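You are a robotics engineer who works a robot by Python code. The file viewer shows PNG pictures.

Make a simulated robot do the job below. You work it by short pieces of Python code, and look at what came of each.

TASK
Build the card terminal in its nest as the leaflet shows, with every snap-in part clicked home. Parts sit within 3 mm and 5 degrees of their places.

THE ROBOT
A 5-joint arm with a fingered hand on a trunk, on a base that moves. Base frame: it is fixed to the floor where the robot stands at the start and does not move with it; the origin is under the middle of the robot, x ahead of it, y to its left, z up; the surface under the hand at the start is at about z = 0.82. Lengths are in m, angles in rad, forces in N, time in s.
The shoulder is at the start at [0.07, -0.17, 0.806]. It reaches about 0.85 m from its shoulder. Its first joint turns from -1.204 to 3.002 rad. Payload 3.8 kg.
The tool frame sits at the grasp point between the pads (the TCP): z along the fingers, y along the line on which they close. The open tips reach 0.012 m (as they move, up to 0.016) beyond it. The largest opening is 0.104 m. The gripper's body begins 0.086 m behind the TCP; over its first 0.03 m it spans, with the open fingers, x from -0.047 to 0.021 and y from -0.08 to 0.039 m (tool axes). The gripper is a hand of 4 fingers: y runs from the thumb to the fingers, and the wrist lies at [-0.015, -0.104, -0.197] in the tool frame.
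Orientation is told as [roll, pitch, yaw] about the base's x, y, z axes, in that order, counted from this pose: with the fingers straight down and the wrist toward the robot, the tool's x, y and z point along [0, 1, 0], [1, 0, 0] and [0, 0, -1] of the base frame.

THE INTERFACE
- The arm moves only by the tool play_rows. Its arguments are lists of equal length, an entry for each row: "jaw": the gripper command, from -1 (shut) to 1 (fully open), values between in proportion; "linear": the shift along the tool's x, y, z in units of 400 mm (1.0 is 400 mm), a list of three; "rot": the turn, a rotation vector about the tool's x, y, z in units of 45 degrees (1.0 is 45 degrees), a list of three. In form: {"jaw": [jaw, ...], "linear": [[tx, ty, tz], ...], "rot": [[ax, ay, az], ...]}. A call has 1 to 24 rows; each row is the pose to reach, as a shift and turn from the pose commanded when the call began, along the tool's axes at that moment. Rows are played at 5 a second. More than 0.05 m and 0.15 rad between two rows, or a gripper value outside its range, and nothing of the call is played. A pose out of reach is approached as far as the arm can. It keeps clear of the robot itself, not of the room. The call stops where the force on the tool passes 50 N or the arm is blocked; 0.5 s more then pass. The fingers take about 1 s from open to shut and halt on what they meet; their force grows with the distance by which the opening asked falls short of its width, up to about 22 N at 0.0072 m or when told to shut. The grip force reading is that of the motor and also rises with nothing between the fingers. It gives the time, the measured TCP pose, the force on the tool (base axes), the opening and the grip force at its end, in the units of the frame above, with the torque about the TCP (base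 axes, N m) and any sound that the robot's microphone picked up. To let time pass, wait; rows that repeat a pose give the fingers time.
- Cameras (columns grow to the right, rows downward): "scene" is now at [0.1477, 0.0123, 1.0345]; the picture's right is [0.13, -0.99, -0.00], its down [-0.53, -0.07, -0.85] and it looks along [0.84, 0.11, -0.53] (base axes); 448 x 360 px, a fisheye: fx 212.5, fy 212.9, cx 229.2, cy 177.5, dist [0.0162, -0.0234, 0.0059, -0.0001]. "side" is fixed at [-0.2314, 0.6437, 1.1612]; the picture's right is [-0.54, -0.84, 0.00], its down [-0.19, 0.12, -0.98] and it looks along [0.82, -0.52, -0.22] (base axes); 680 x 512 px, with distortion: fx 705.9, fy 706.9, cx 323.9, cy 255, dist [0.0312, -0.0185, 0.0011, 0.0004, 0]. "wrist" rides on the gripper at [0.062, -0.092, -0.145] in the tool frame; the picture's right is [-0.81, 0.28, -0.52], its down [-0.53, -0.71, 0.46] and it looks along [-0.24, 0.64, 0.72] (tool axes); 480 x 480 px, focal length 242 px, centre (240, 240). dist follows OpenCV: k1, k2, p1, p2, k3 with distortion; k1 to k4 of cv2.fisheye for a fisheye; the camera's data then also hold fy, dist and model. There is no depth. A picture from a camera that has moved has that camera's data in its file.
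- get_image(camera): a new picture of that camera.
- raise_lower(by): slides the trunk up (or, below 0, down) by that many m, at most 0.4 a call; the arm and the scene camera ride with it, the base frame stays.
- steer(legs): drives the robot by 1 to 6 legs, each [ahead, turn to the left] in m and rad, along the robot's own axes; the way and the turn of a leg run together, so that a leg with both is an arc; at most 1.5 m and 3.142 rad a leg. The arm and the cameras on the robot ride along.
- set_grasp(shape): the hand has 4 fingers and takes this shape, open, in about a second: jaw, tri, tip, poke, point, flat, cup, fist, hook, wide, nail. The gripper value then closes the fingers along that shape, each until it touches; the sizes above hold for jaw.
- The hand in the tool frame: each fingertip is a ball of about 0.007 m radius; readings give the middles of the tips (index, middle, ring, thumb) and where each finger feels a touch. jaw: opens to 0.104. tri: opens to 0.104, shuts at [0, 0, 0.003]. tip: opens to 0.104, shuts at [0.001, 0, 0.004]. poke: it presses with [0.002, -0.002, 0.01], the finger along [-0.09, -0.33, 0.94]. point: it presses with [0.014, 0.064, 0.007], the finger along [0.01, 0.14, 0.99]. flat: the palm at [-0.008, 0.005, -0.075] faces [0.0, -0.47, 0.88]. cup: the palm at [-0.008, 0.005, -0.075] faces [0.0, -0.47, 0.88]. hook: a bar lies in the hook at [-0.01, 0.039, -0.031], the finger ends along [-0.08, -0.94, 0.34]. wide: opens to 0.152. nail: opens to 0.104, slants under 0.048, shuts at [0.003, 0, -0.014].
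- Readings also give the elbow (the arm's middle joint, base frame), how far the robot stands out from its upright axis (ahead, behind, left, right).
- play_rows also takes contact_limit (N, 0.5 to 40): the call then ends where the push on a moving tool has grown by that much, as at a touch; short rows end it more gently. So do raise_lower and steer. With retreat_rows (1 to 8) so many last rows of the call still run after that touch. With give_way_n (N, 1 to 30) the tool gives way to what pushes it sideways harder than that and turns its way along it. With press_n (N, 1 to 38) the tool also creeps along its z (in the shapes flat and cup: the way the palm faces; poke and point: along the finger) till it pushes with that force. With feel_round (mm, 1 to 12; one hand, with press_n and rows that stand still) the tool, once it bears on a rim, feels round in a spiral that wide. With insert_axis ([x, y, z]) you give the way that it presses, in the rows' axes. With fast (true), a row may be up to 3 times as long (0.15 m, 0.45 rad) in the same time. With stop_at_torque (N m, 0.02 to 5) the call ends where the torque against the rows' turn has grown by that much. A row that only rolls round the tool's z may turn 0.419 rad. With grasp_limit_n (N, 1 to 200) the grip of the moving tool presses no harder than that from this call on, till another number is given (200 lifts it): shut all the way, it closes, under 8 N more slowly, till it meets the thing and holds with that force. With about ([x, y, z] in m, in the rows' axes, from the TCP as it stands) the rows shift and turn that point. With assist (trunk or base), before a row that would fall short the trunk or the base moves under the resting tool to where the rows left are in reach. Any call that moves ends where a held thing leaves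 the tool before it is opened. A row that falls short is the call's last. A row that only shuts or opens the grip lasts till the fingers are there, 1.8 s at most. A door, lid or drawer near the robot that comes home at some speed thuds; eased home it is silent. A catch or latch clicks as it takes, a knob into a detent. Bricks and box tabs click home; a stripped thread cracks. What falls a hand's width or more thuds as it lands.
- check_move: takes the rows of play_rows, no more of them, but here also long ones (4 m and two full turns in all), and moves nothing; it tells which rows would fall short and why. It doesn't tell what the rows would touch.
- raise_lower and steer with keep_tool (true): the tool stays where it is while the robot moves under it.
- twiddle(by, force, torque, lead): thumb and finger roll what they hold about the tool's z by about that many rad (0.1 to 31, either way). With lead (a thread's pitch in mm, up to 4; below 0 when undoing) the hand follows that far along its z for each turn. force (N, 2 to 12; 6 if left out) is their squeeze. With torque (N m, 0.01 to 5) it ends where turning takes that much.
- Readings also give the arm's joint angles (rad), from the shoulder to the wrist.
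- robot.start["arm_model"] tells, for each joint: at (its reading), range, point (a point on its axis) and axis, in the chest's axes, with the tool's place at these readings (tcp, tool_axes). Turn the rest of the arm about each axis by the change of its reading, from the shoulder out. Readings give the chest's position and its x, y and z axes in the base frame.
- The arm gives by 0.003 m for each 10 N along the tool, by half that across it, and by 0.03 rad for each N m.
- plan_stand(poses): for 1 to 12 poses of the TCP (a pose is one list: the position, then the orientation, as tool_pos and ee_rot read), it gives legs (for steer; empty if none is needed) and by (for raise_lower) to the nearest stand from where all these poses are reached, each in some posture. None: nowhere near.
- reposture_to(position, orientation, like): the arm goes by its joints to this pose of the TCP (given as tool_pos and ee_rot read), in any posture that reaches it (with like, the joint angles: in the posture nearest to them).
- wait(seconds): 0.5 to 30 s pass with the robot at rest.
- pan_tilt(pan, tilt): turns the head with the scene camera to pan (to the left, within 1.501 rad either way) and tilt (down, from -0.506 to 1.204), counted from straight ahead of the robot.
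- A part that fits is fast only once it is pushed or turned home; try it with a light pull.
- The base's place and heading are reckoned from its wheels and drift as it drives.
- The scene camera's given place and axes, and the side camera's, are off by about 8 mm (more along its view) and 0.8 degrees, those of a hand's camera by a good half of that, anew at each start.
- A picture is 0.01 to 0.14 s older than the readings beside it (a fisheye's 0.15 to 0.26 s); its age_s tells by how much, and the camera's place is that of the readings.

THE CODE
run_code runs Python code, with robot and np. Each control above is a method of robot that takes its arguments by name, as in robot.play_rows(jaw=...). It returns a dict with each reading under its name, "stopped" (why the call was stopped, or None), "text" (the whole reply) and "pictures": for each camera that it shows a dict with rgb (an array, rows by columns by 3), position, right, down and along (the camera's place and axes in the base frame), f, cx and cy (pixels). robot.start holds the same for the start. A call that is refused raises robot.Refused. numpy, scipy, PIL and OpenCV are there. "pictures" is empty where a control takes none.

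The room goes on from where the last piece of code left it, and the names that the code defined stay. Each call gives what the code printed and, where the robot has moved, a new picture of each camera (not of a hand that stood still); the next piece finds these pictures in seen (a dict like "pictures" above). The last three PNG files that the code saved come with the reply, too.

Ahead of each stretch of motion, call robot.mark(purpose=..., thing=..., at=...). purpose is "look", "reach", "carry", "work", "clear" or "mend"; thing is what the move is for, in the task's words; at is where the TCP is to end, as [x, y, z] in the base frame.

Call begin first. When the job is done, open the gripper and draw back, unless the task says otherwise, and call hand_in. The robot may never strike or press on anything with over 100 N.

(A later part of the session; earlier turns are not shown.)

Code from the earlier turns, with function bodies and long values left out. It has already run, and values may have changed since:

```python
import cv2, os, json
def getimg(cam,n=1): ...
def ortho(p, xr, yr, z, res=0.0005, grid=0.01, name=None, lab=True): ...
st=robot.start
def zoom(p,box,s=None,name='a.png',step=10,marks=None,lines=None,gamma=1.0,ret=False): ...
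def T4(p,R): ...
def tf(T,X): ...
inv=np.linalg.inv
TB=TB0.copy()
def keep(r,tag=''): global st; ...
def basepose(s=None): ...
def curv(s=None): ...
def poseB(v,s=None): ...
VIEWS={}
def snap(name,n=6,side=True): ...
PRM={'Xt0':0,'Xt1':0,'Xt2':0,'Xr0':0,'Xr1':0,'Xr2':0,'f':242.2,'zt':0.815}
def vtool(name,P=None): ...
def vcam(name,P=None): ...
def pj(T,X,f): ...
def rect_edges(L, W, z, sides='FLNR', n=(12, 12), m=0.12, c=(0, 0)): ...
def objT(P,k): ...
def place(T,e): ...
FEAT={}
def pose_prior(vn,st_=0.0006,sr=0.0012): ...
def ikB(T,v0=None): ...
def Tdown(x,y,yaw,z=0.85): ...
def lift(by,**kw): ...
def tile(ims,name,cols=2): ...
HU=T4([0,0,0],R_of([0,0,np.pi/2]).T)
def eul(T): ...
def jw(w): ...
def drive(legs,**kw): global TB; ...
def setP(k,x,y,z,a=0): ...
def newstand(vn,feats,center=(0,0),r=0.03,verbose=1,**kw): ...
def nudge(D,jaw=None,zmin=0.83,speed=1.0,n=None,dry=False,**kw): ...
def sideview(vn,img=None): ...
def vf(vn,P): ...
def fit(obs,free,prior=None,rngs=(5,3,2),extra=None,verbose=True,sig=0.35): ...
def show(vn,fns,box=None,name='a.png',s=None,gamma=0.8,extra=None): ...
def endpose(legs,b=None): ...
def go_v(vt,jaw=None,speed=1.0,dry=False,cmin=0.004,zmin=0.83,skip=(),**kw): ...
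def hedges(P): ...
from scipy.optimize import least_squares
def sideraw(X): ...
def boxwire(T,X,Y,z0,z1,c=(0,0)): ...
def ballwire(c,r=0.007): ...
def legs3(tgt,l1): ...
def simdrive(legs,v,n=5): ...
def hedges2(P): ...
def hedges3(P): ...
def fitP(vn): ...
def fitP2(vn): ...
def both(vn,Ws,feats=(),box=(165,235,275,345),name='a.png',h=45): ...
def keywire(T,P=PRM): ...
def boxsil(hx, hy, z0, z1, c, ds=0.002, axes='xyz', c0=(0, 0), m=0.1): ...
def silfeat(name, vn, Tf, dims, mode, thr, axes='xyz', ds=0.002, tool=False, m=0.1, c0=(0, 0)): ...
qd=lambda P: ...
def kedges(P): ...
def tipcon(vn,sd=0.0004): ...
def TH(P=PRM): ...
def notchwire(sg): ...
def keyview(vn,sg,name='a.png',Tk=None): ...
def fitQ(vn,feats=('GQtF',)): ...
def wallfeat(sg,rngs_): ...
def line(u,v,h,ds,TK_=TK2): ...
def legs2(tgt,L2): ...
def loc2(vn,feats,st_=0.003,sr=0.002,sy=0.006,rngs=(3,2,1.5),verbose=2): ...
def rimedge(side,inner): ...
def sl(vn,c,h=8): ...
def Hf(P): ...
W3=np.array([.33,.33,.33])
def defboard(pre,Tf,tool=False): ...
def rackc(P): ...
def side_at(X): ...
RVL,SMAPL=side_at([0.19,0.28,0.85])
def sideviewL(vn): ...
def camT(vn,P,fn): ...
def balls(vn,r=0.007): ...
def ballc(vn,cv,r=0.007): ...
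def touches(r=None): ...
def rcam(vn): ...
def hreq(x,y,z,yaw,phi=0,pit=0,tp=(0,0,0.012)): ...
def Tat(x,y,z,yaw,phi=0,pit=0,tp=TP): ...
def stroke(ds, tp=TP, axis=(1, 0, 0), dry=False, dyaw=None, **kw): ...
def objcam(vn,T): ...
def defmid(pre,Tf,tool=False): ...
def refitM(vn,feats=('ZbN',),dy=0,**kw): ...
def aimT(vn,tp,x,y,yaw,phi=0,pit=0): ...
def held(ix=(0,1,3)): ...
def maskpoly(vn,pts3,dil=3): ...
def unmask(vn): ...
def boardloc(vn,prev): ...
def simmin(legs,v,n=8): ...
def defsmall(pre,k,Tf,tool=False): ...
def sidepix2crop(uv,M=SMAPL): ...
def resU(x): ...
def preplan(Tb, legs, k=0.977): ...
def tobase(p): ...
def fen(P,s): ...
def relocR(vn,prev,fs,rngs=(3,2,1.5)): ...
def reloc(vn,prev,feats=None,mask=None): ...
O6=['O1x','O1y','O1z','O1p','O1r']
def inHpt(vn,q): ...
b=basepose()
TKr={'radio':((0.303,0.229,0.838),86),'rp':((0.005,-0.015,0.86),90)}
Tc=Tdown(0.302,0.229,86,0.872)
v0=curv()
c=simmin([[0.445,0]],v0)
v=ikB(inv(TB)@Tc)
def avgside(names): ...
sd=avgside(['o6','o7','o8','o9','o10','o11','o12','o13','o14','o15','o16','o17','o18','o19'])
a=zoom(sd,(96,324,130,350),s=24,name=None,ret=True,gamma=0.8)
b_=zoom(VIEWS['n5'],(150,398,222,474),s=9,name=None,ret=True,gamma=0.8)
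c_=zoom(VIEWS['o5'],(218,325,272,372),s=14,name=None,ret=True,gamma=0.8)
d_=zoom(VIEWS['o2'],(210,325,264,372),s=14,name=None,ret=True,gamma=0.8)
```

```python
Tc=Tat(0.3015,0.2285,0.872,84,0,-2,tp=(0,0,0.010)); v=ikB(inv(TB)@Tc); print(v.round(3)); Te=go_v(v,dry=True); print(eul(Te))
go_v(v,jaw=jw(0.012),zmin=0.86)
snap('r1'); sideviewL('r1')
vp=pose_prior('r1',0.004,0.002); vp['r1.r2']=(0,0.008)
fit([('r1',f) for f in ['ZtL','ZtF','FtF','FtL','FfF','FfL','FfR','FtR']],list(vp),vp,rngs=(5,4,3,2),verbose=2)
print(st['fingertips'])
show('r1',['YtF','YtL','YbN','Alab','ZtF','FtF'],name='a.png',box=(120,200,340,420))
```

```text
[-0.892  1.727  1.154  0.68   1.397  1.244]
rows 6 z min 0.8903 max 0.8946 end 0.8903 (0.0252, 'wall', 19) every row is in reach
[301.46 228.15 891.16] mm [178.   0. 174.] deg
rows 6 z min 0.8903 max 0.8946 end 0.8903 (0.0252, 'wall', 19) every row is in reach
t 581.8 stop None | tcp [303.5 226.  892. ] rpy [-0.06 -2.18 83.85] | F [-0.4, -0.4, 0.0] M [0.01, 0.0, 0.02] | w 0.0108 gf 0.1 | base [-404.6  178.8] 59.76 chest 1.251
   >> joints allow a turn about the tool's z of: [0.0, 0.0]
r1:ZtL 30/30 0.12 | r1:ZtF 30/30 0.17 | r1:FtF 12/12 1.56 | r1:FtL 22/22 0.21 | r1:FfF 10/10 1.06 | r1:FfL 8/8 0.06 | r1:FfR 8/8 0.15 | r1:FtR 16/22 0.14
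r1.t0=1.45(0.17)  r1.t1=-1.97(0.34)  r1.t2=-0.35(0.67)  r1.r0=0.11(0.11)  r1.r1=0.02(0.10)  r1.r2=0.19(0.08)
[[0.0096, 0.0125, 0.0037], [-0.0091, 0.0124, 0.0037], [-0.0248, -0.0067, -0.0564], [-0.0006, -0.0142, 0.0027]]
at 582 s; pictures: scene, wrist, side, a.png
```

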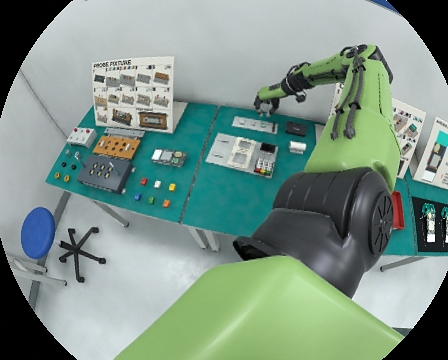

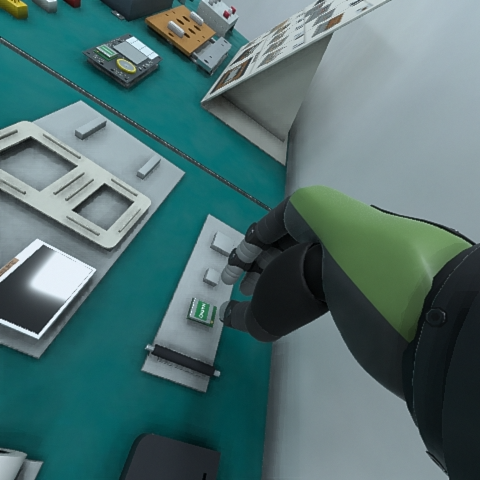

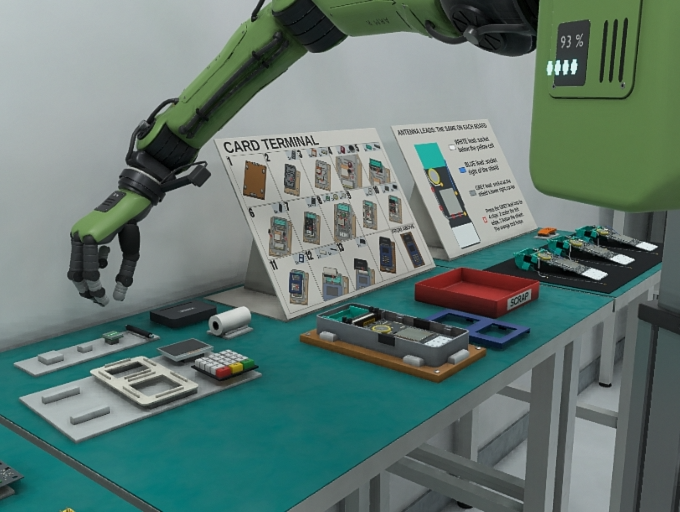

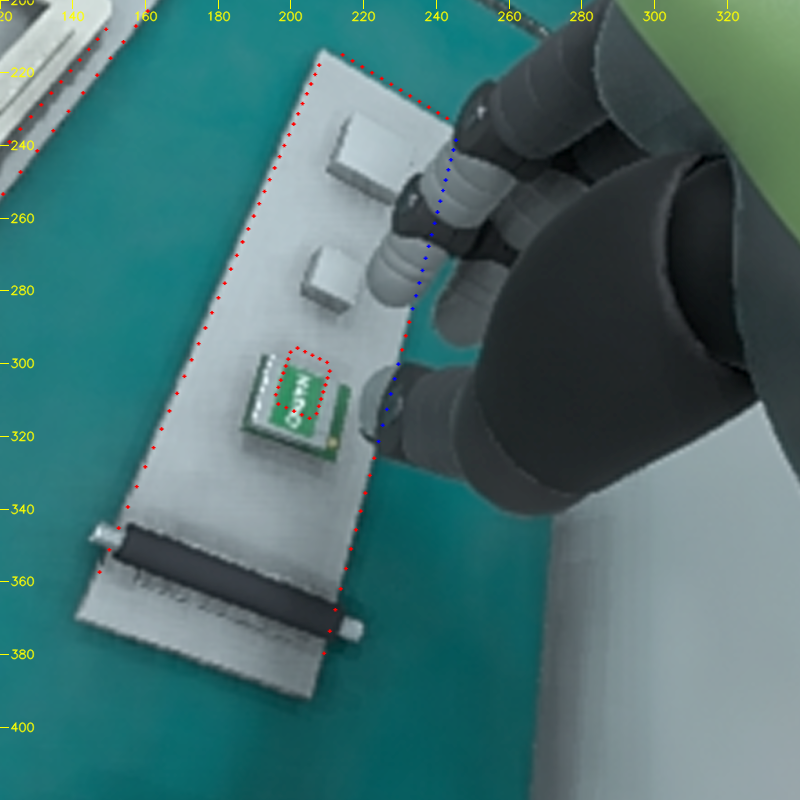

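```python
print({k:round(float(v),4) for k,v in PRM.items() if k[0]=='Y'})
PRM['Ay']-=0.004
fit([('r1','Alab')],['Ax','Ay','Aa'],rngs=(3,2,1.5),verbose=2)
fit([('r1',f) for f in ['YtF','YtL','YbN']],['Yx','Yy','Ya'],rngs=(3,2,1.5),verbose=2)
print(eul(inv(HU)@inv(vtool('r1'))@objT(PRM,'A')))
# can outline and board outline
def defA(pre,Tf,tool=False):
    ex=('tool',) if tool else ()
    for s in 'FLNR':
        FEAT[pre+'p'+s]=((lambda P,s=s: place(Tf(P),rect_edges(P['AL'],P['AW'],-P['AT'] if s in 'FL' else -P['AT']-0.001,s,n=(8,7),c=(P['Apx'],0)))),-W3,6)+ex
        FEAT[pre+'c'+s]=((lambda P,s=s: place(Tf(P),rect_edges(0.020,0.018,0,s,n=(8,7)))),W3,6)+ex
    FEAT[pre+'lab']=((lambda P: place(Tf(P),rect_edges(P['Al'],P['Aw'],0,n=(5,7),c=(P['Alx'],0)))),np.array([-1.0,0.3,-0.3]),6)+ex
PRM['Apx']=0.0012; PRM['AT']=0.0027
defA('A',lambda P: objT(P,'A'))
fit([('r1','Alab')]+[('r1','Ap'+s) for s in 'FNR'],['Ax','Ay','Aa'],rngs=(1.5,1.2),verbose=2)
show('r1',['Alab']+['Ap'+s for s in 'FLNR']+['Ac'+s for s in 'FLNR'],name='a.png',box=(178,288,226,336),s=18)
```

```text
{'Yx': 0.305, 'Yy': 0.2623, 'Yz': 0.8224, 'Ya': -0.0419, 'Yp': 0.0, 'Yr': 0.0, 'YL': 0.0557, 'YW': 0.182}
r1:Alab 24/24 0.17
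Ax=301.66(0.15)  Ay=226.69(0.19)  Aa=2.15(1.83)
r1:YtF 13/36 0.26 | r1:YtL 12/12 0.06 | r1:YbN 35/36 0.20
Yx=303.88(0.10)  Yy=259.62(0.31)  Ya=-1.99(0.11)
[ -3.55   0.05 -57.12] mm [-2.26  0.34  8.1 ] deg
r1:Alab 24/24 0.34 | r1:ApF 7/7 0.42 | r1:ApN 7/7 0.12 | r1:ApR 8/8 0.45
Ax=301.85(0.12)  Ay=226.36(0.18)  Aa=1.85(1.24)
at 582 s; pictures: a.png
```

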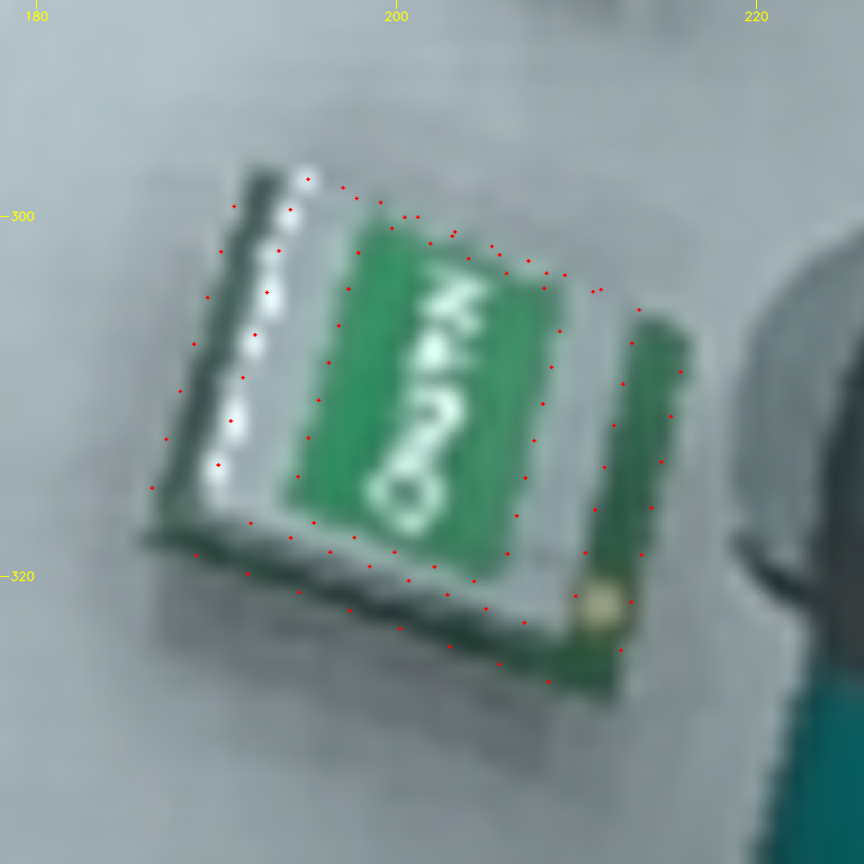

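```python
TPA=(0,-0.0009,0.010)
D=aimT('r1',TPA,0.3018,0.2265,92,0,-2); dz=nudge(D,dry=True); nudge(D)
h=tf(vtool('r1'),np.array(TPA))[2]+dz-PRM['Az']; print(h)
lift(-(h-0.009),contact_limit=2)
snap('r2'); sideviewL('r2')
relocR('r2','r1',['ZtL','ZtF','YtF','YtL','YbN'])
fit([('r1','Alab'),('r2','Alab')],['Ax','Ay','Az','Aa'],{'Az':(0.8346,0.0005)},rngs=(2,1.2),verbose=2)
print(eul(inv(HU)@inv(vtool('r2'))@objT(PRM,'A')),st['fingertips'])
show('r2',['Alab']+['Ap'+s for s in 'FLNR'],name='a.png',box=(195,260,265,330),s=14)
zoom(VIEWS['r2']['side'],(75,300,145,355),name='b.png')
```

```text
nudge mm [-3.71  2.48 15.04] chest off 1.0
nudge mm [-3.71  2.48 15.04] chest off 1.0
t 583.2 stop None | tcp [297.4 230.  907.3] rpy [-0.17 -1.89 91.76] | F [-0.5, -0.2, 0.1] M [0.0, -0.04, -0.01] | w 0.0108 gf 0.0 | base [-405.2  177.6] 59.84 chest 1.2526
   >> joints allow a turn about the tool's z of: [0.0, 0.0]
0.06208649150184975
t 587.3 stop None | tcp [296.2 231.  852.5] rpy [-0.17 -1.89 91.64] | F [0.5, -0.1, -0.9] M [0.01, 0.0, 0.0] | w 0.0108 gf 0.0 | base [-405.8  177.9] 59.83 chest 1.1993
r2:ZtL 30/30 0.05 | r2:ZtF 30/30 0.13 | r2:YtF 9/36 0.23 | r2:YtL 4/12 0.12 | r2:YbN 35/36 0.25
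r2.t0=3.86(0.11)  r2.t1=-3.12(0.75)  r2.t2=0.64(0.32)  r2.r0=0.09(0.10)  r2.r1=0.06(0.09)  r2.r2=0.08(0.06)
r1:Alab 24/24 0.18 | r2:Alab 12/24 0.27
Ax=301.58(0.21)  Ay=226.73(0.29)  Az=834.70(0.48)  Aa=2.15(1.51)
[  1.42  -1.87 -18.43] mm [-1.98  0.13  0.43] deg [[0.0096, 0.0125, 0.0037], [-0.0091, 0.0124, 0.0037], [-0.0248, -0.0067, -0.0564], [-0.0006, -0.0142, 0.0027]]
at 587 s; pictures: scene, wrist, side, a.png, b.png
```

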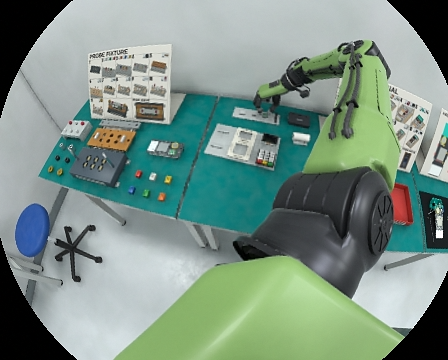

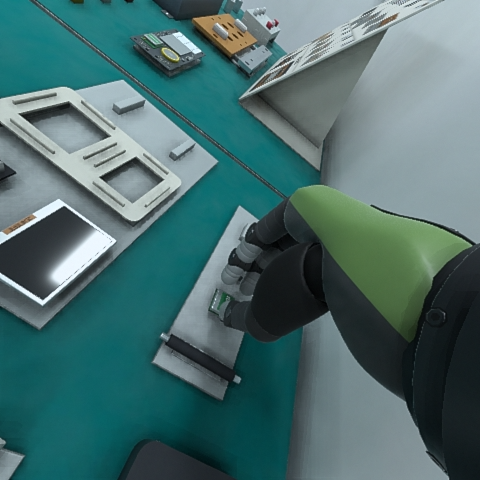

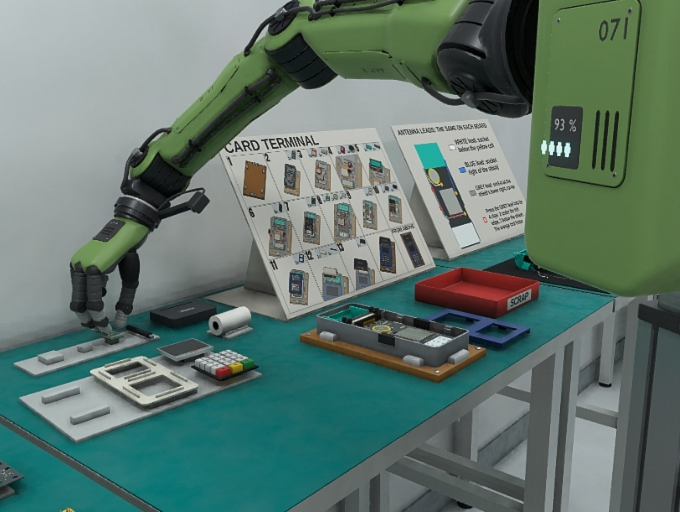

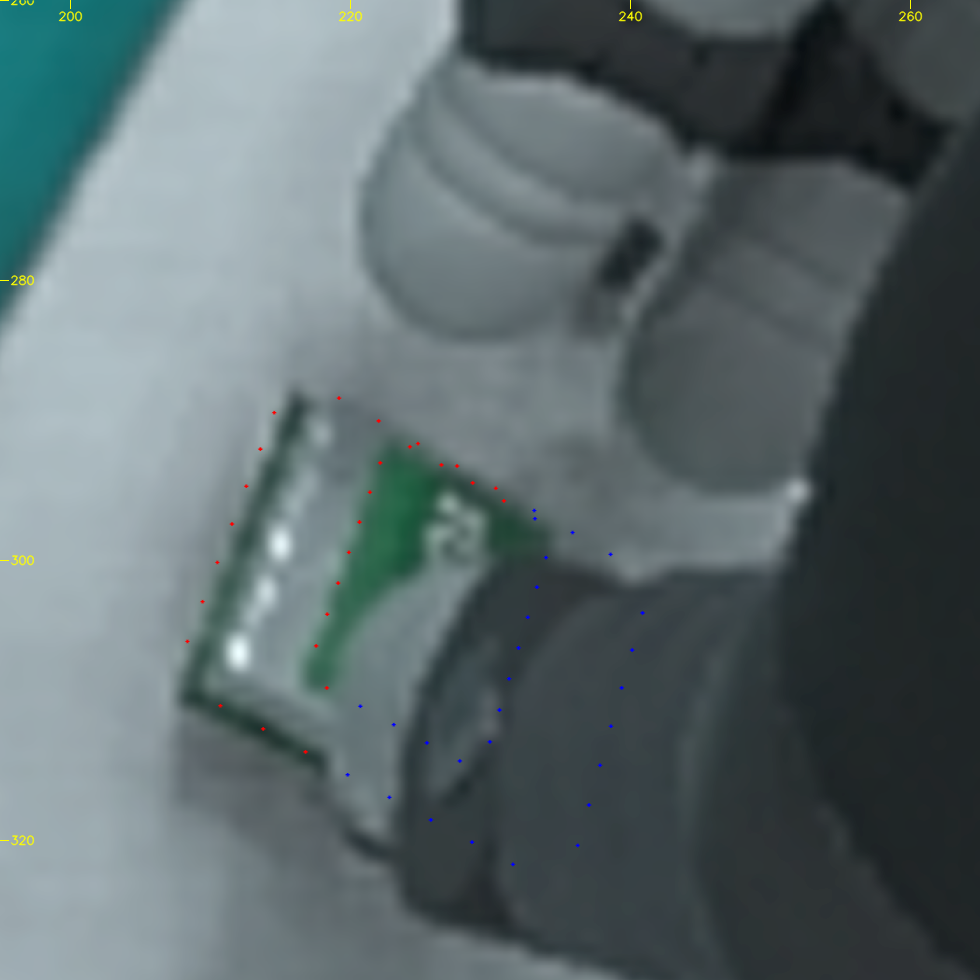

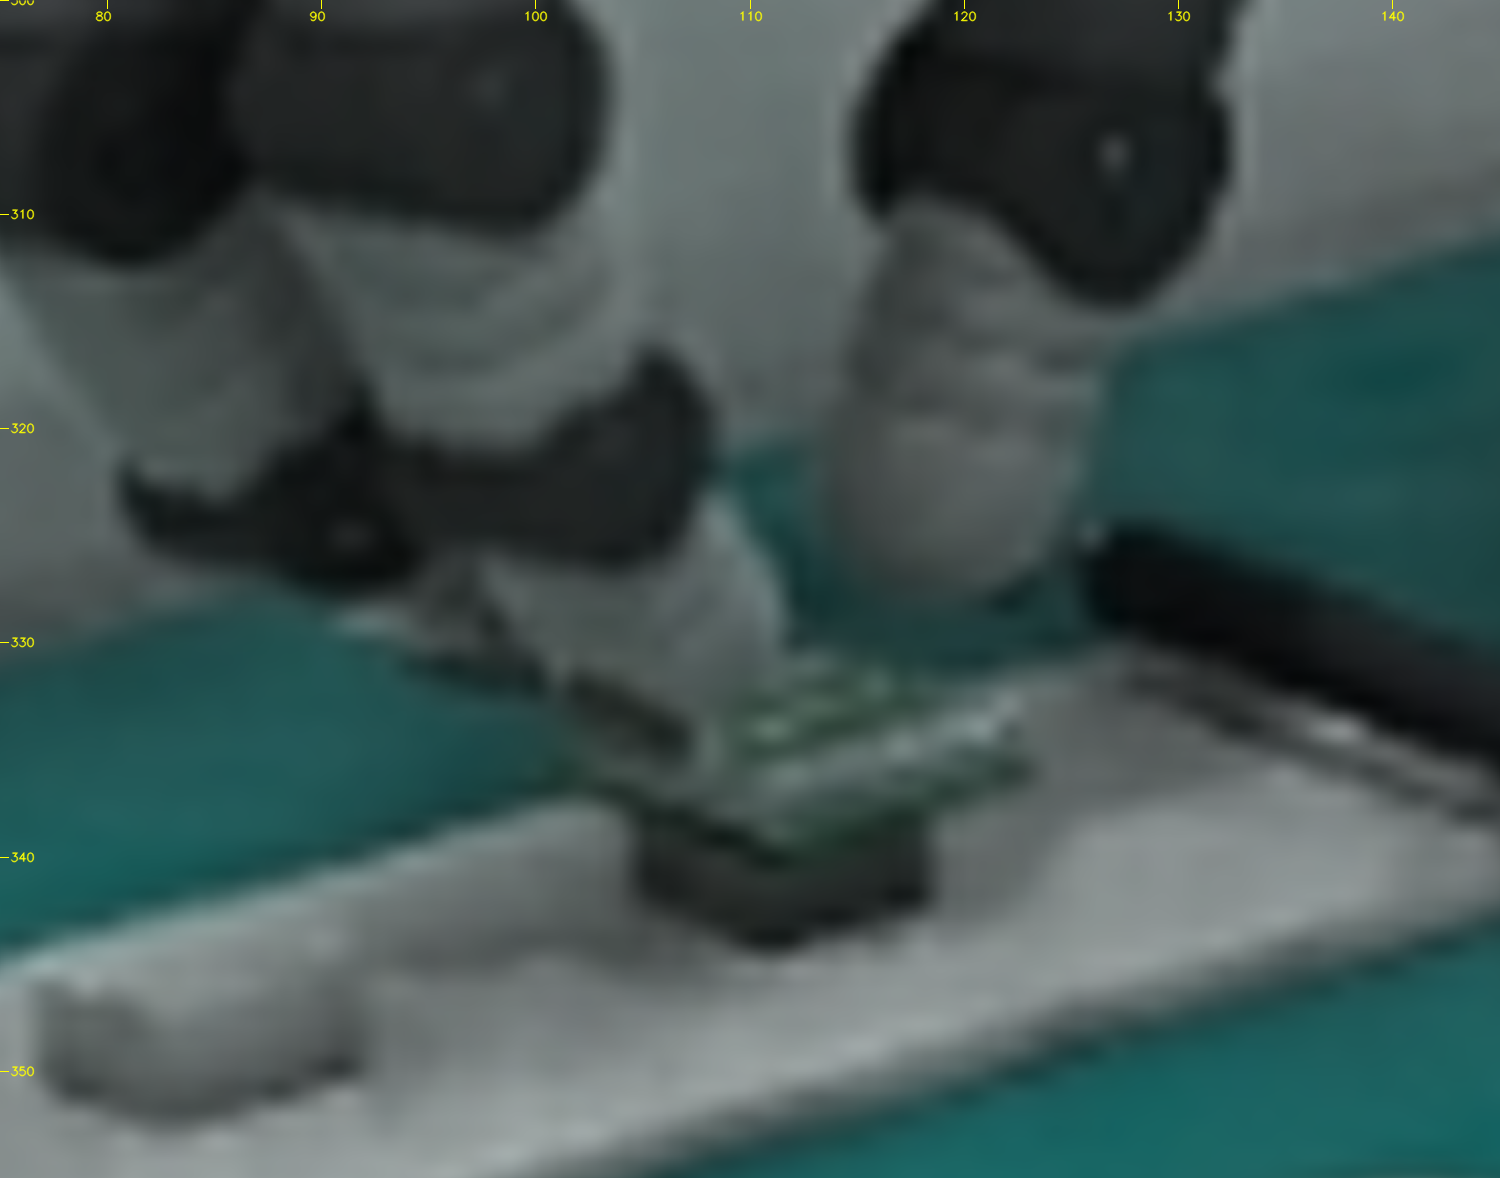

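```python
nudge(T4([0.0011,-0.0009,0],np.eye(3)))
lift(-0.013,contact_limit=1.8); print(touches())
snap('r3'); sideviewL('r3')
relocR('r3','r2',['ZtL','ZtF','YtF','YtL','YbN'])
print(eul(inv(HU)@inv(vtool('r3'))@objT(PRM,'A')),st['fingertips'])
show('r3',['Alab']+['Ap'+s for s in 'FLNR'],name='a.png',box=(195,260,265,330),s=14)
zoom(VIEWS['r3']['side'],(75,300,145,355),name='b.png')
```

```text
nudge mm [ 1.1  -0.9   1.02] chest off 2.3
t 588.0 stop None | tcp [297.1 229.9 855.5] rpy [-0.17 -1.89 91.76] | F [-0.7, 0.4, 0.0] M [0.0, 0.02, -0.01] | w 0.0108 gf 0.1 | base [-406.2  177.8] 59.84 chest 1.1994
   >> joints allow a turn about the tool's z of: [0.0, 0.0]
t 589.6 stop None | tcp [297.8 230.1 841.8] rpy [-0.17 -1.89 91.64] | F [0.0, -0.8, -0.9] M [0.01, 0.01, 0.02] | w 0.0112 gf 0.0 | base [-406.3  177.9] 59.85 chest 1.1856
   >> touch: [-, -, -, [-0.0008, -0.0096, 0.0052]]
[None, None, None, [-0.0008, -0.0096, 0.0052]]
r3:ZtL 30/30 0.04 | r3:ZtF 30/30 0.12 | r3:YtF 7/36 0.26 | r3:YtL 0/12 0.00 | r3:YbN 35/36 0.20
r3.t0=3.17(0.10)  r3.t1=-2.77(0.90)  r3.t2=-0.32(0.31)  r3.r0=0.06(0.10)  r3.r1=0.09(0.10)  r3.r2=0.12(0.06)
[ 0.59 -0.82 -6.8 ] mm [-1.96  0.1   0.39] deg [[0.0096, 0.0125, 0.0037], [-0.0091, 0.0124, 0.0037], [-0.0248, -0.0067, -0.0564], [0.0001, -0.0158, 0.003]]
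at 590 s; pictures: scene, wrist, side, a.png, b.png
```

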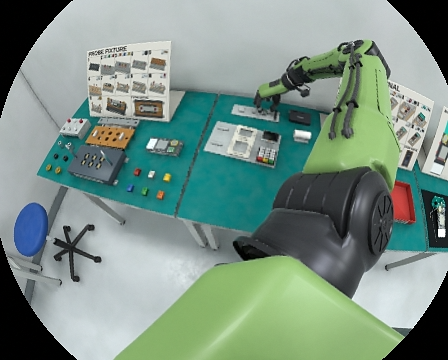

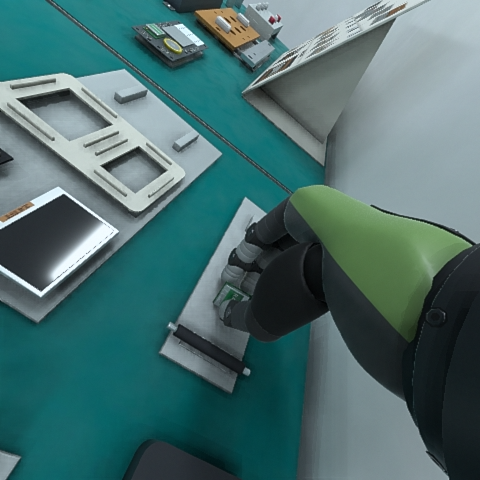

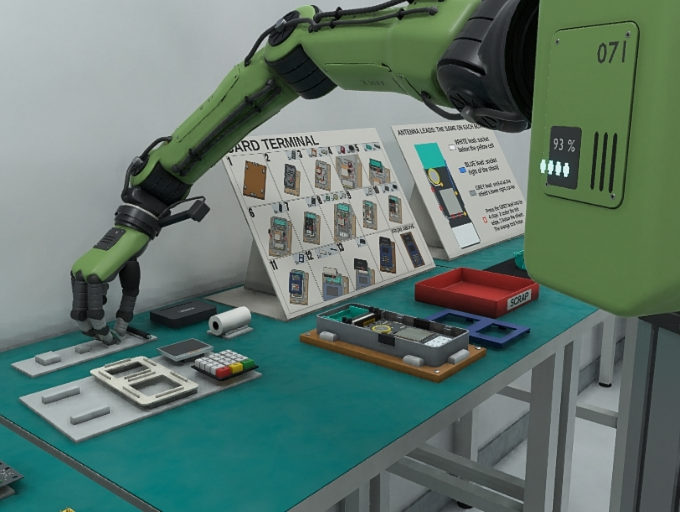

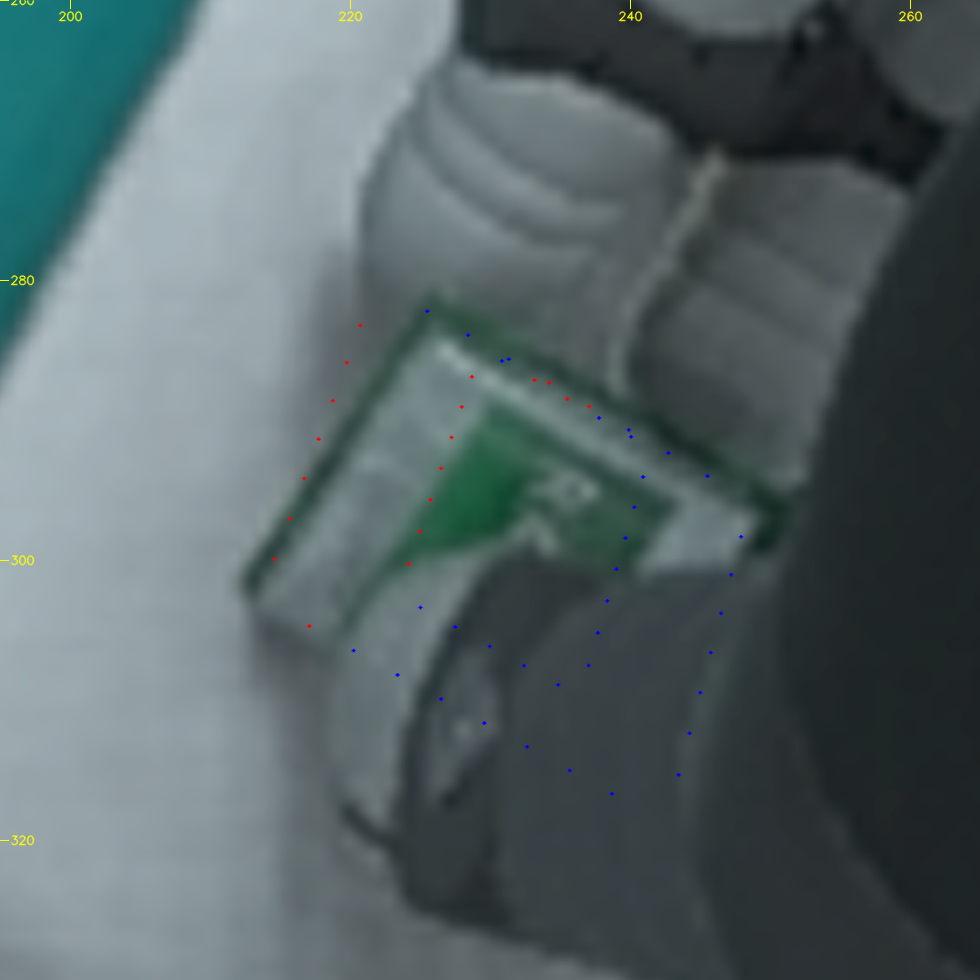

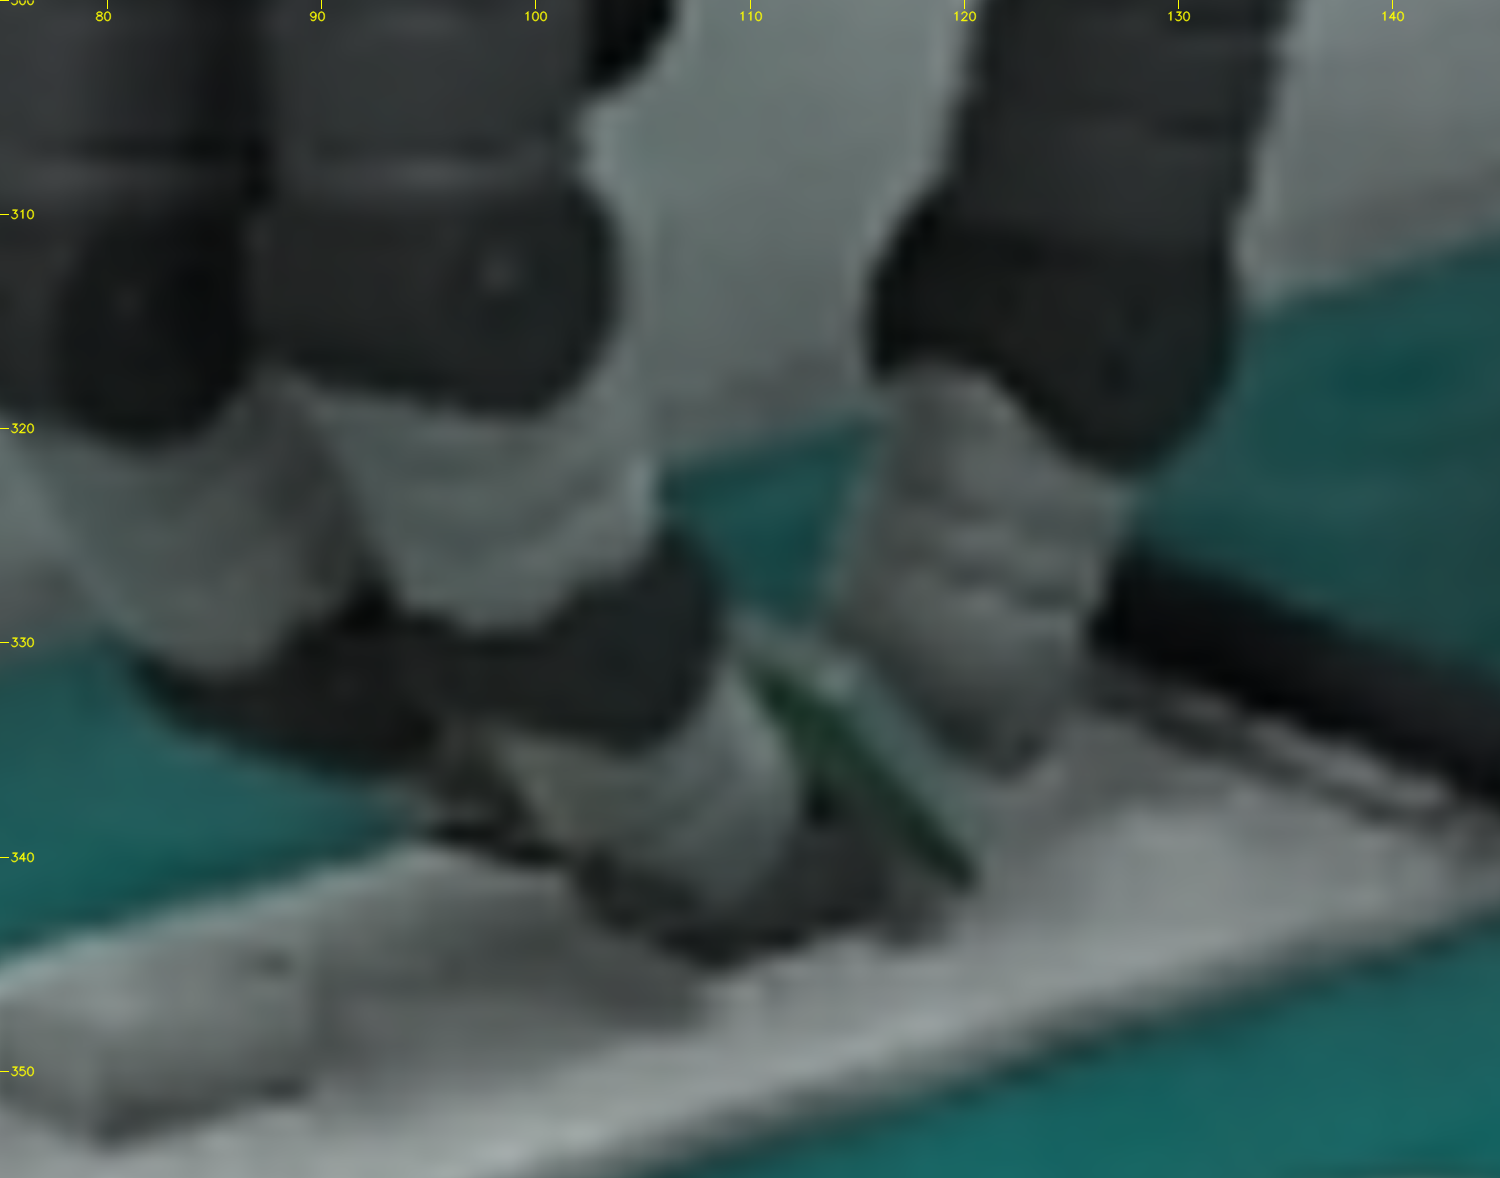

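```python
A6=['Ax','Ay','Az','Aa','Ap','Ar']
fit([('r3',f) for f in ['YtF','YtL','YbN']],['Yx','Yy','Ya'],{'Yy':(0.2635,0.002)},rngs=(3,2,1.5),verbose=2)
L2,W2=0.013,0.010; px=0.0012
pts_w={(-L2+px,W2,-0.0039):(226.0,281.0),(L2+px,W2,-0.0039):(251.3,296.0),(-L2+px,-W2,-0.0039):(212.3,301.8),(-0.0059,0.0079,0):(229.6,288.6),(0.0059,0.0079,0):(243.5,296.4),(-0.01,0.009,0):(226.3,284.8),(0.01,0.009,0):(249.3,297.3)}
pts_s={(-L2+px,-W2,-0.0039):(120.4,341.4),(-L2+px,W2,-0.0039):(113.3,335.2)}
def resA(x):
    P=dict(PRM); P.update(zip(A6,x)); T=objT(P,'A'); r=[]
    for k,uv in pts_w.items(): r+=list(pj(camT('r3',P,'Alab'),tf(T,np.array([k])),PRM['f'])[0]-uv)
    for k,uv in pts_s.items(): r+=list((pj(camT('r3r',P,'Alab'),tf(T,np.array([k])),vf('r3r',P))[0]-sidepix2crop(uv))*0.3)
    return r
s=least_squares(resA,[0.302,0.226,0.833,0,0,0.9]); PRM.update(zip(A6,s.x)); print(eul(objT(PRM,'A')),np.round(s.fun,1))
T=objT(PRM,'A')
for k in pts_w: print(k,(tf(T,np.array(k))*1000).round(1))
for q in st['fingertips']: print((tf(vtool('r3'),np.array(q))*1000).round(1))
print(eul(objT(PRM,'Y')))
ims=[ortho(vcam(vn),(0.28,0.325),(0.20,0.29),0.8306,res=0.00012,grid=0.01) for vn in ['r1','r3']]
tile(ims,'a.png',2)
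show('r3r',['Alab']+['Ap'+s for s in 'FLNR']+['YbN','YtL'],name='b.png')
```

```text
r3:YtF 7/36 0.41 | r3:YtL 5/12 0.02 | r3:YbN 35/36 0.16
Yx=303.99(0.09)  Yy=263.12(0.49)  Ya=-2.06(0.10)
[302.91 225.54 831.32] mm [49.81 -2.41  2.06] deg [-0.8 -0.   1.3  0.3 -0.7 -0.   1.   0.2 -0.2 -0.6  0.5  0.3 -0.9 -0.2  0.5  0.7 -0.1  0.1]
(-0.0118, 0.01, -0.0039) [290.6 234.5 835.9]
(0.014199999999999999, 0.01, -0.0039) [316.5 235.5 837. ]
(-0.0118, -0.01, -0.0039) [291.7 221.7 820.7]
(-0.0059, 0.0079, 0) [296.6 230.4 837.1]
(0.0059, 0.0079, 0) [308.4 230.8 837.6]
(-0.01, 0.009, 0) [292.4 231.  837.8]
(0.01, 0.009, 0) [312.4 231.7 838.6]
[291.  239.6 838.2]
[309.7 240.1 838.3]
[325.9 219.4 897.7]
[301.3 211.6 838. ]
[303.99 263.12 822.4 ] mm [ 0.    0.   -2.06] deg
at 590 s; pictures: a.png, b.png
```

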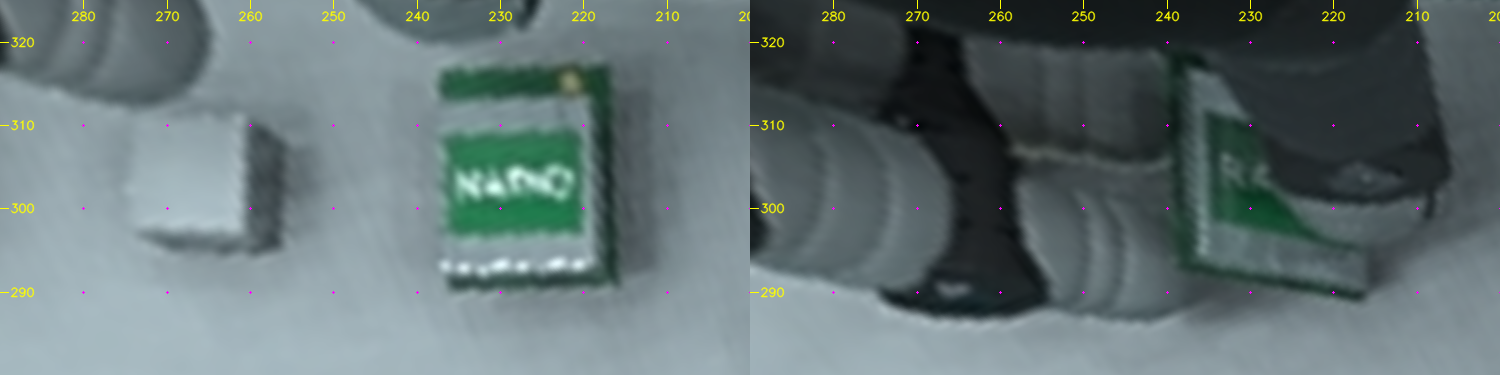

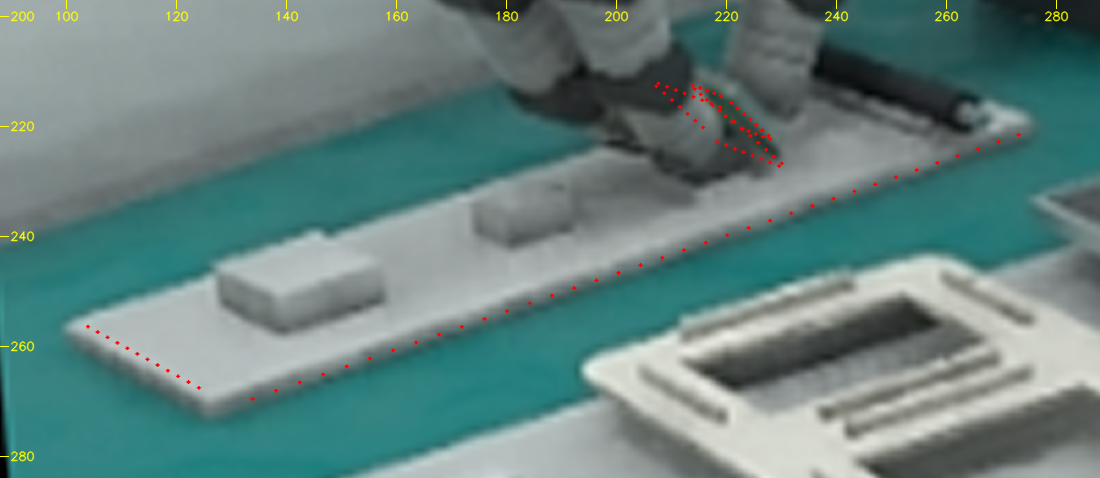

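```python
r=keep(robot.wait(seconds=0.5),'wait'); print(touches(),r['fingertips'])
snap('r4',n=10); sideviewL('r4')
for k in pose_prior('r4'): PRM[k]=PRM[k.replace('r4','r3')]
sd=np.mean([getimg('side',3)['rgb'].astype(float) for i in range(3)],0).astype(np.uint8)
zoom(sd,(70,315,160,360),name='b.png',gamma=0.8)
zoom(VIEWS['r4'],(150,250,290,400),name='a.png',gamma=0.8,s=8)
print(FEAT['YtR'][1:],FEAT['YbR'][1:],FEAT['YtF'][1:])
```

```text
[None, None, None, [-0.0001, -0.0082, 0.0071]] [[0.0096, 0.0125, 0.0037], [-0.0091, 0.0124, 0.0037], [-0.0248, -0.0067, -0.0564], [0.0014, -0.0131, 0.0028]]
(array([1., 0., 0.]), 8) (array([1., 0., 0.]), 8) (array([1., 0., 0.]), 8)
at 591 s; pictures: scene, wrist, side, b.png, a.png
```

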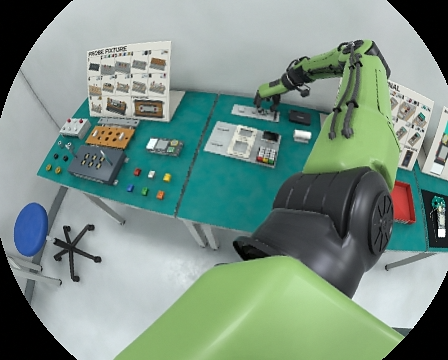

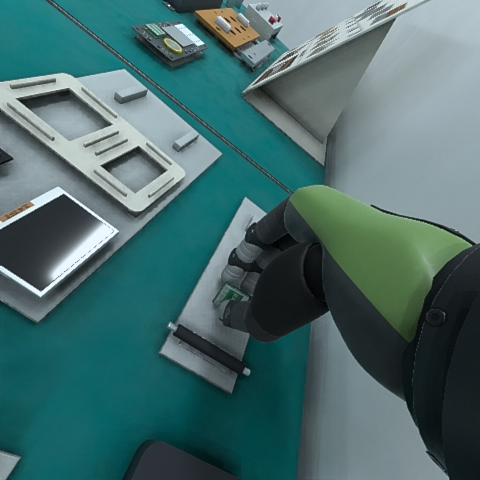

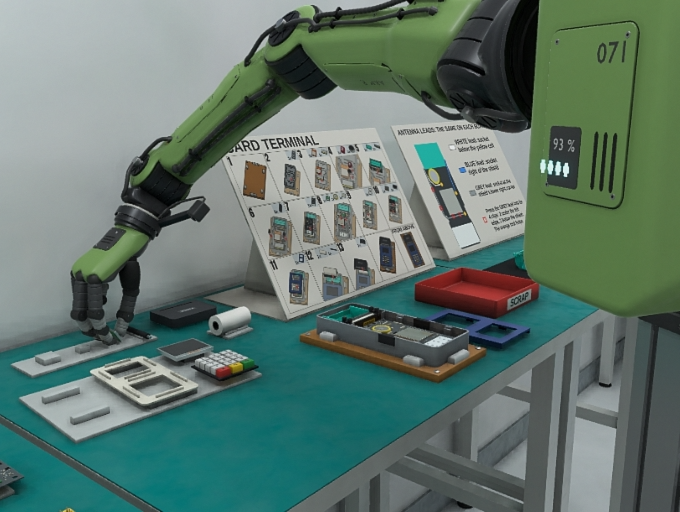

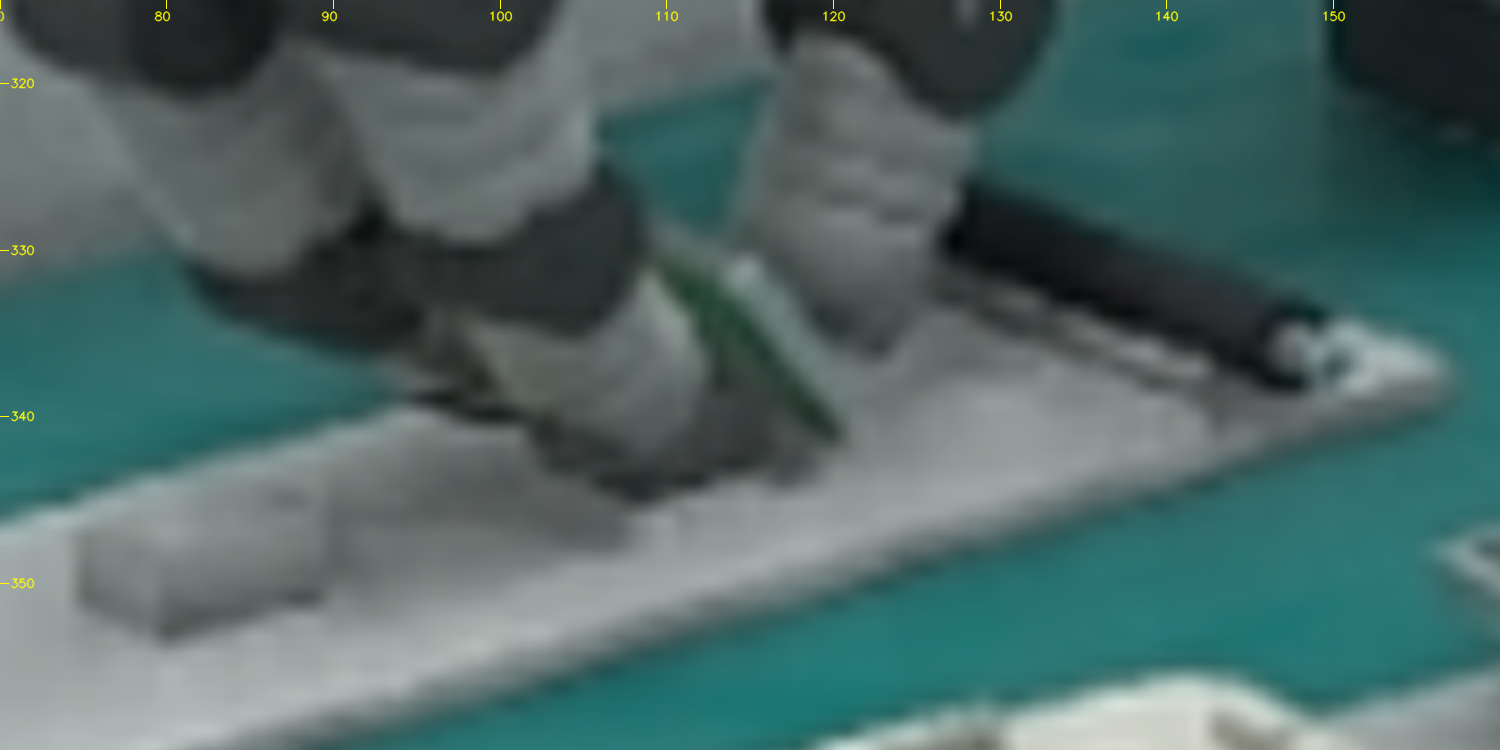

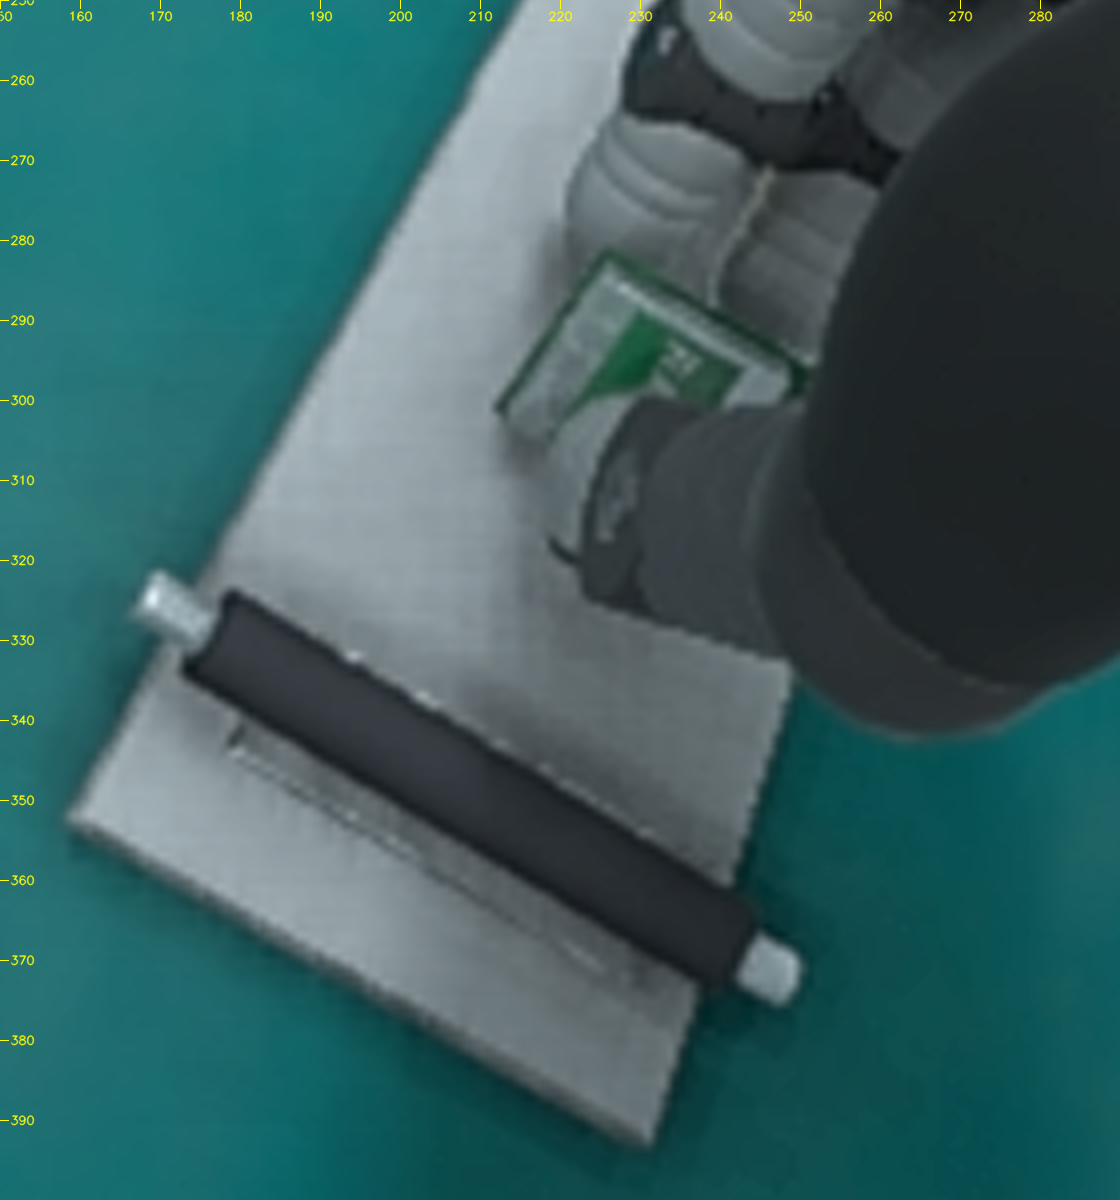

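```python
def crop2side(q,M=SMAPL):
    q=np.atleast_2d(q).astype(np.float32); return np.c_[cv2.remap(M[...,0],q[None,:,0],q[None,:,1],cv2.INTER_LINEAR)[0],cv2.remap(M[...,1],q[None,:,0],q[None,:,1],cv2.INTER_LINEAR)[0]]
def sideL(P3): return crop2side(pj(camT('r4r',PRM,'Alab'),np.atleast_2d(P3),vf('r4r',PRM)))
T=vtool('r4'); print(sideL(tf(T,np.array(st['fingertips']))).round(1))
# pedestal corners from the side view, on the rack plane and with equal u,v at the top
def side_ray_z(uv,z):
    C=camT('r4r',PRM,'Alab'); q=sidepix2crop(uv); f=vf('r4r',PRM); d=C[:3,:3]@np.array([(q[0]-239.5)/f,(q[1]-239.5)/f,1]); return C[:3,3]+d*(z-C[2,3])/d[2]
for nm,uv in {'coinNL':(80.2,353.3),'coinNR':(89.5,350.8),'coinFL':(74.8,350.8),'radNL':(108.3,345.3),'radNR':(116.3,343.0),'radFL':(102.2,342.8),'rackNR':(156.7,337.0)}.items():
    print(nm,[(side_ray_z(uv,z)*1000).round(1).tolist() for z in (0.8224,0.8234)])
ims=[ortho(vcam(vn),(0.265,0.345),(0.165,0.29),0.8224,res=0.00015,grid=0.01) for vn in ['r1','r4']]
tile(ims,'a.png',2)
```

```text
[[109.3 334.5]
 [101.1 331.6]
 [104.4 284.2]
 [121.7 328.2]]
coinNL [[297.7, 280.5, 822.4], [295.3, 281.9, 823.4]]
coinNR [[296.3, 267.8, 822.4], [293.9, 269.2, 823.4]]
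coinFL [[311.4, 280.1, 822.4], [309.0, 281.4, 823.4]]
radNL [[294.8, 240.3, 822.4], [292.5, 241.8, 823.4]]
radNR [[294.1, 228.3, 822.4], [291.7, 229.9, 823.4]]
radFL [[309.7, 240.1, 822.4], [307.3, 241.6, 823.4]]
rackNR [[270.9, 178.8, 822.4], [268.6, 180.5, 823.4]]
at 591 s; pictures: a.png
```

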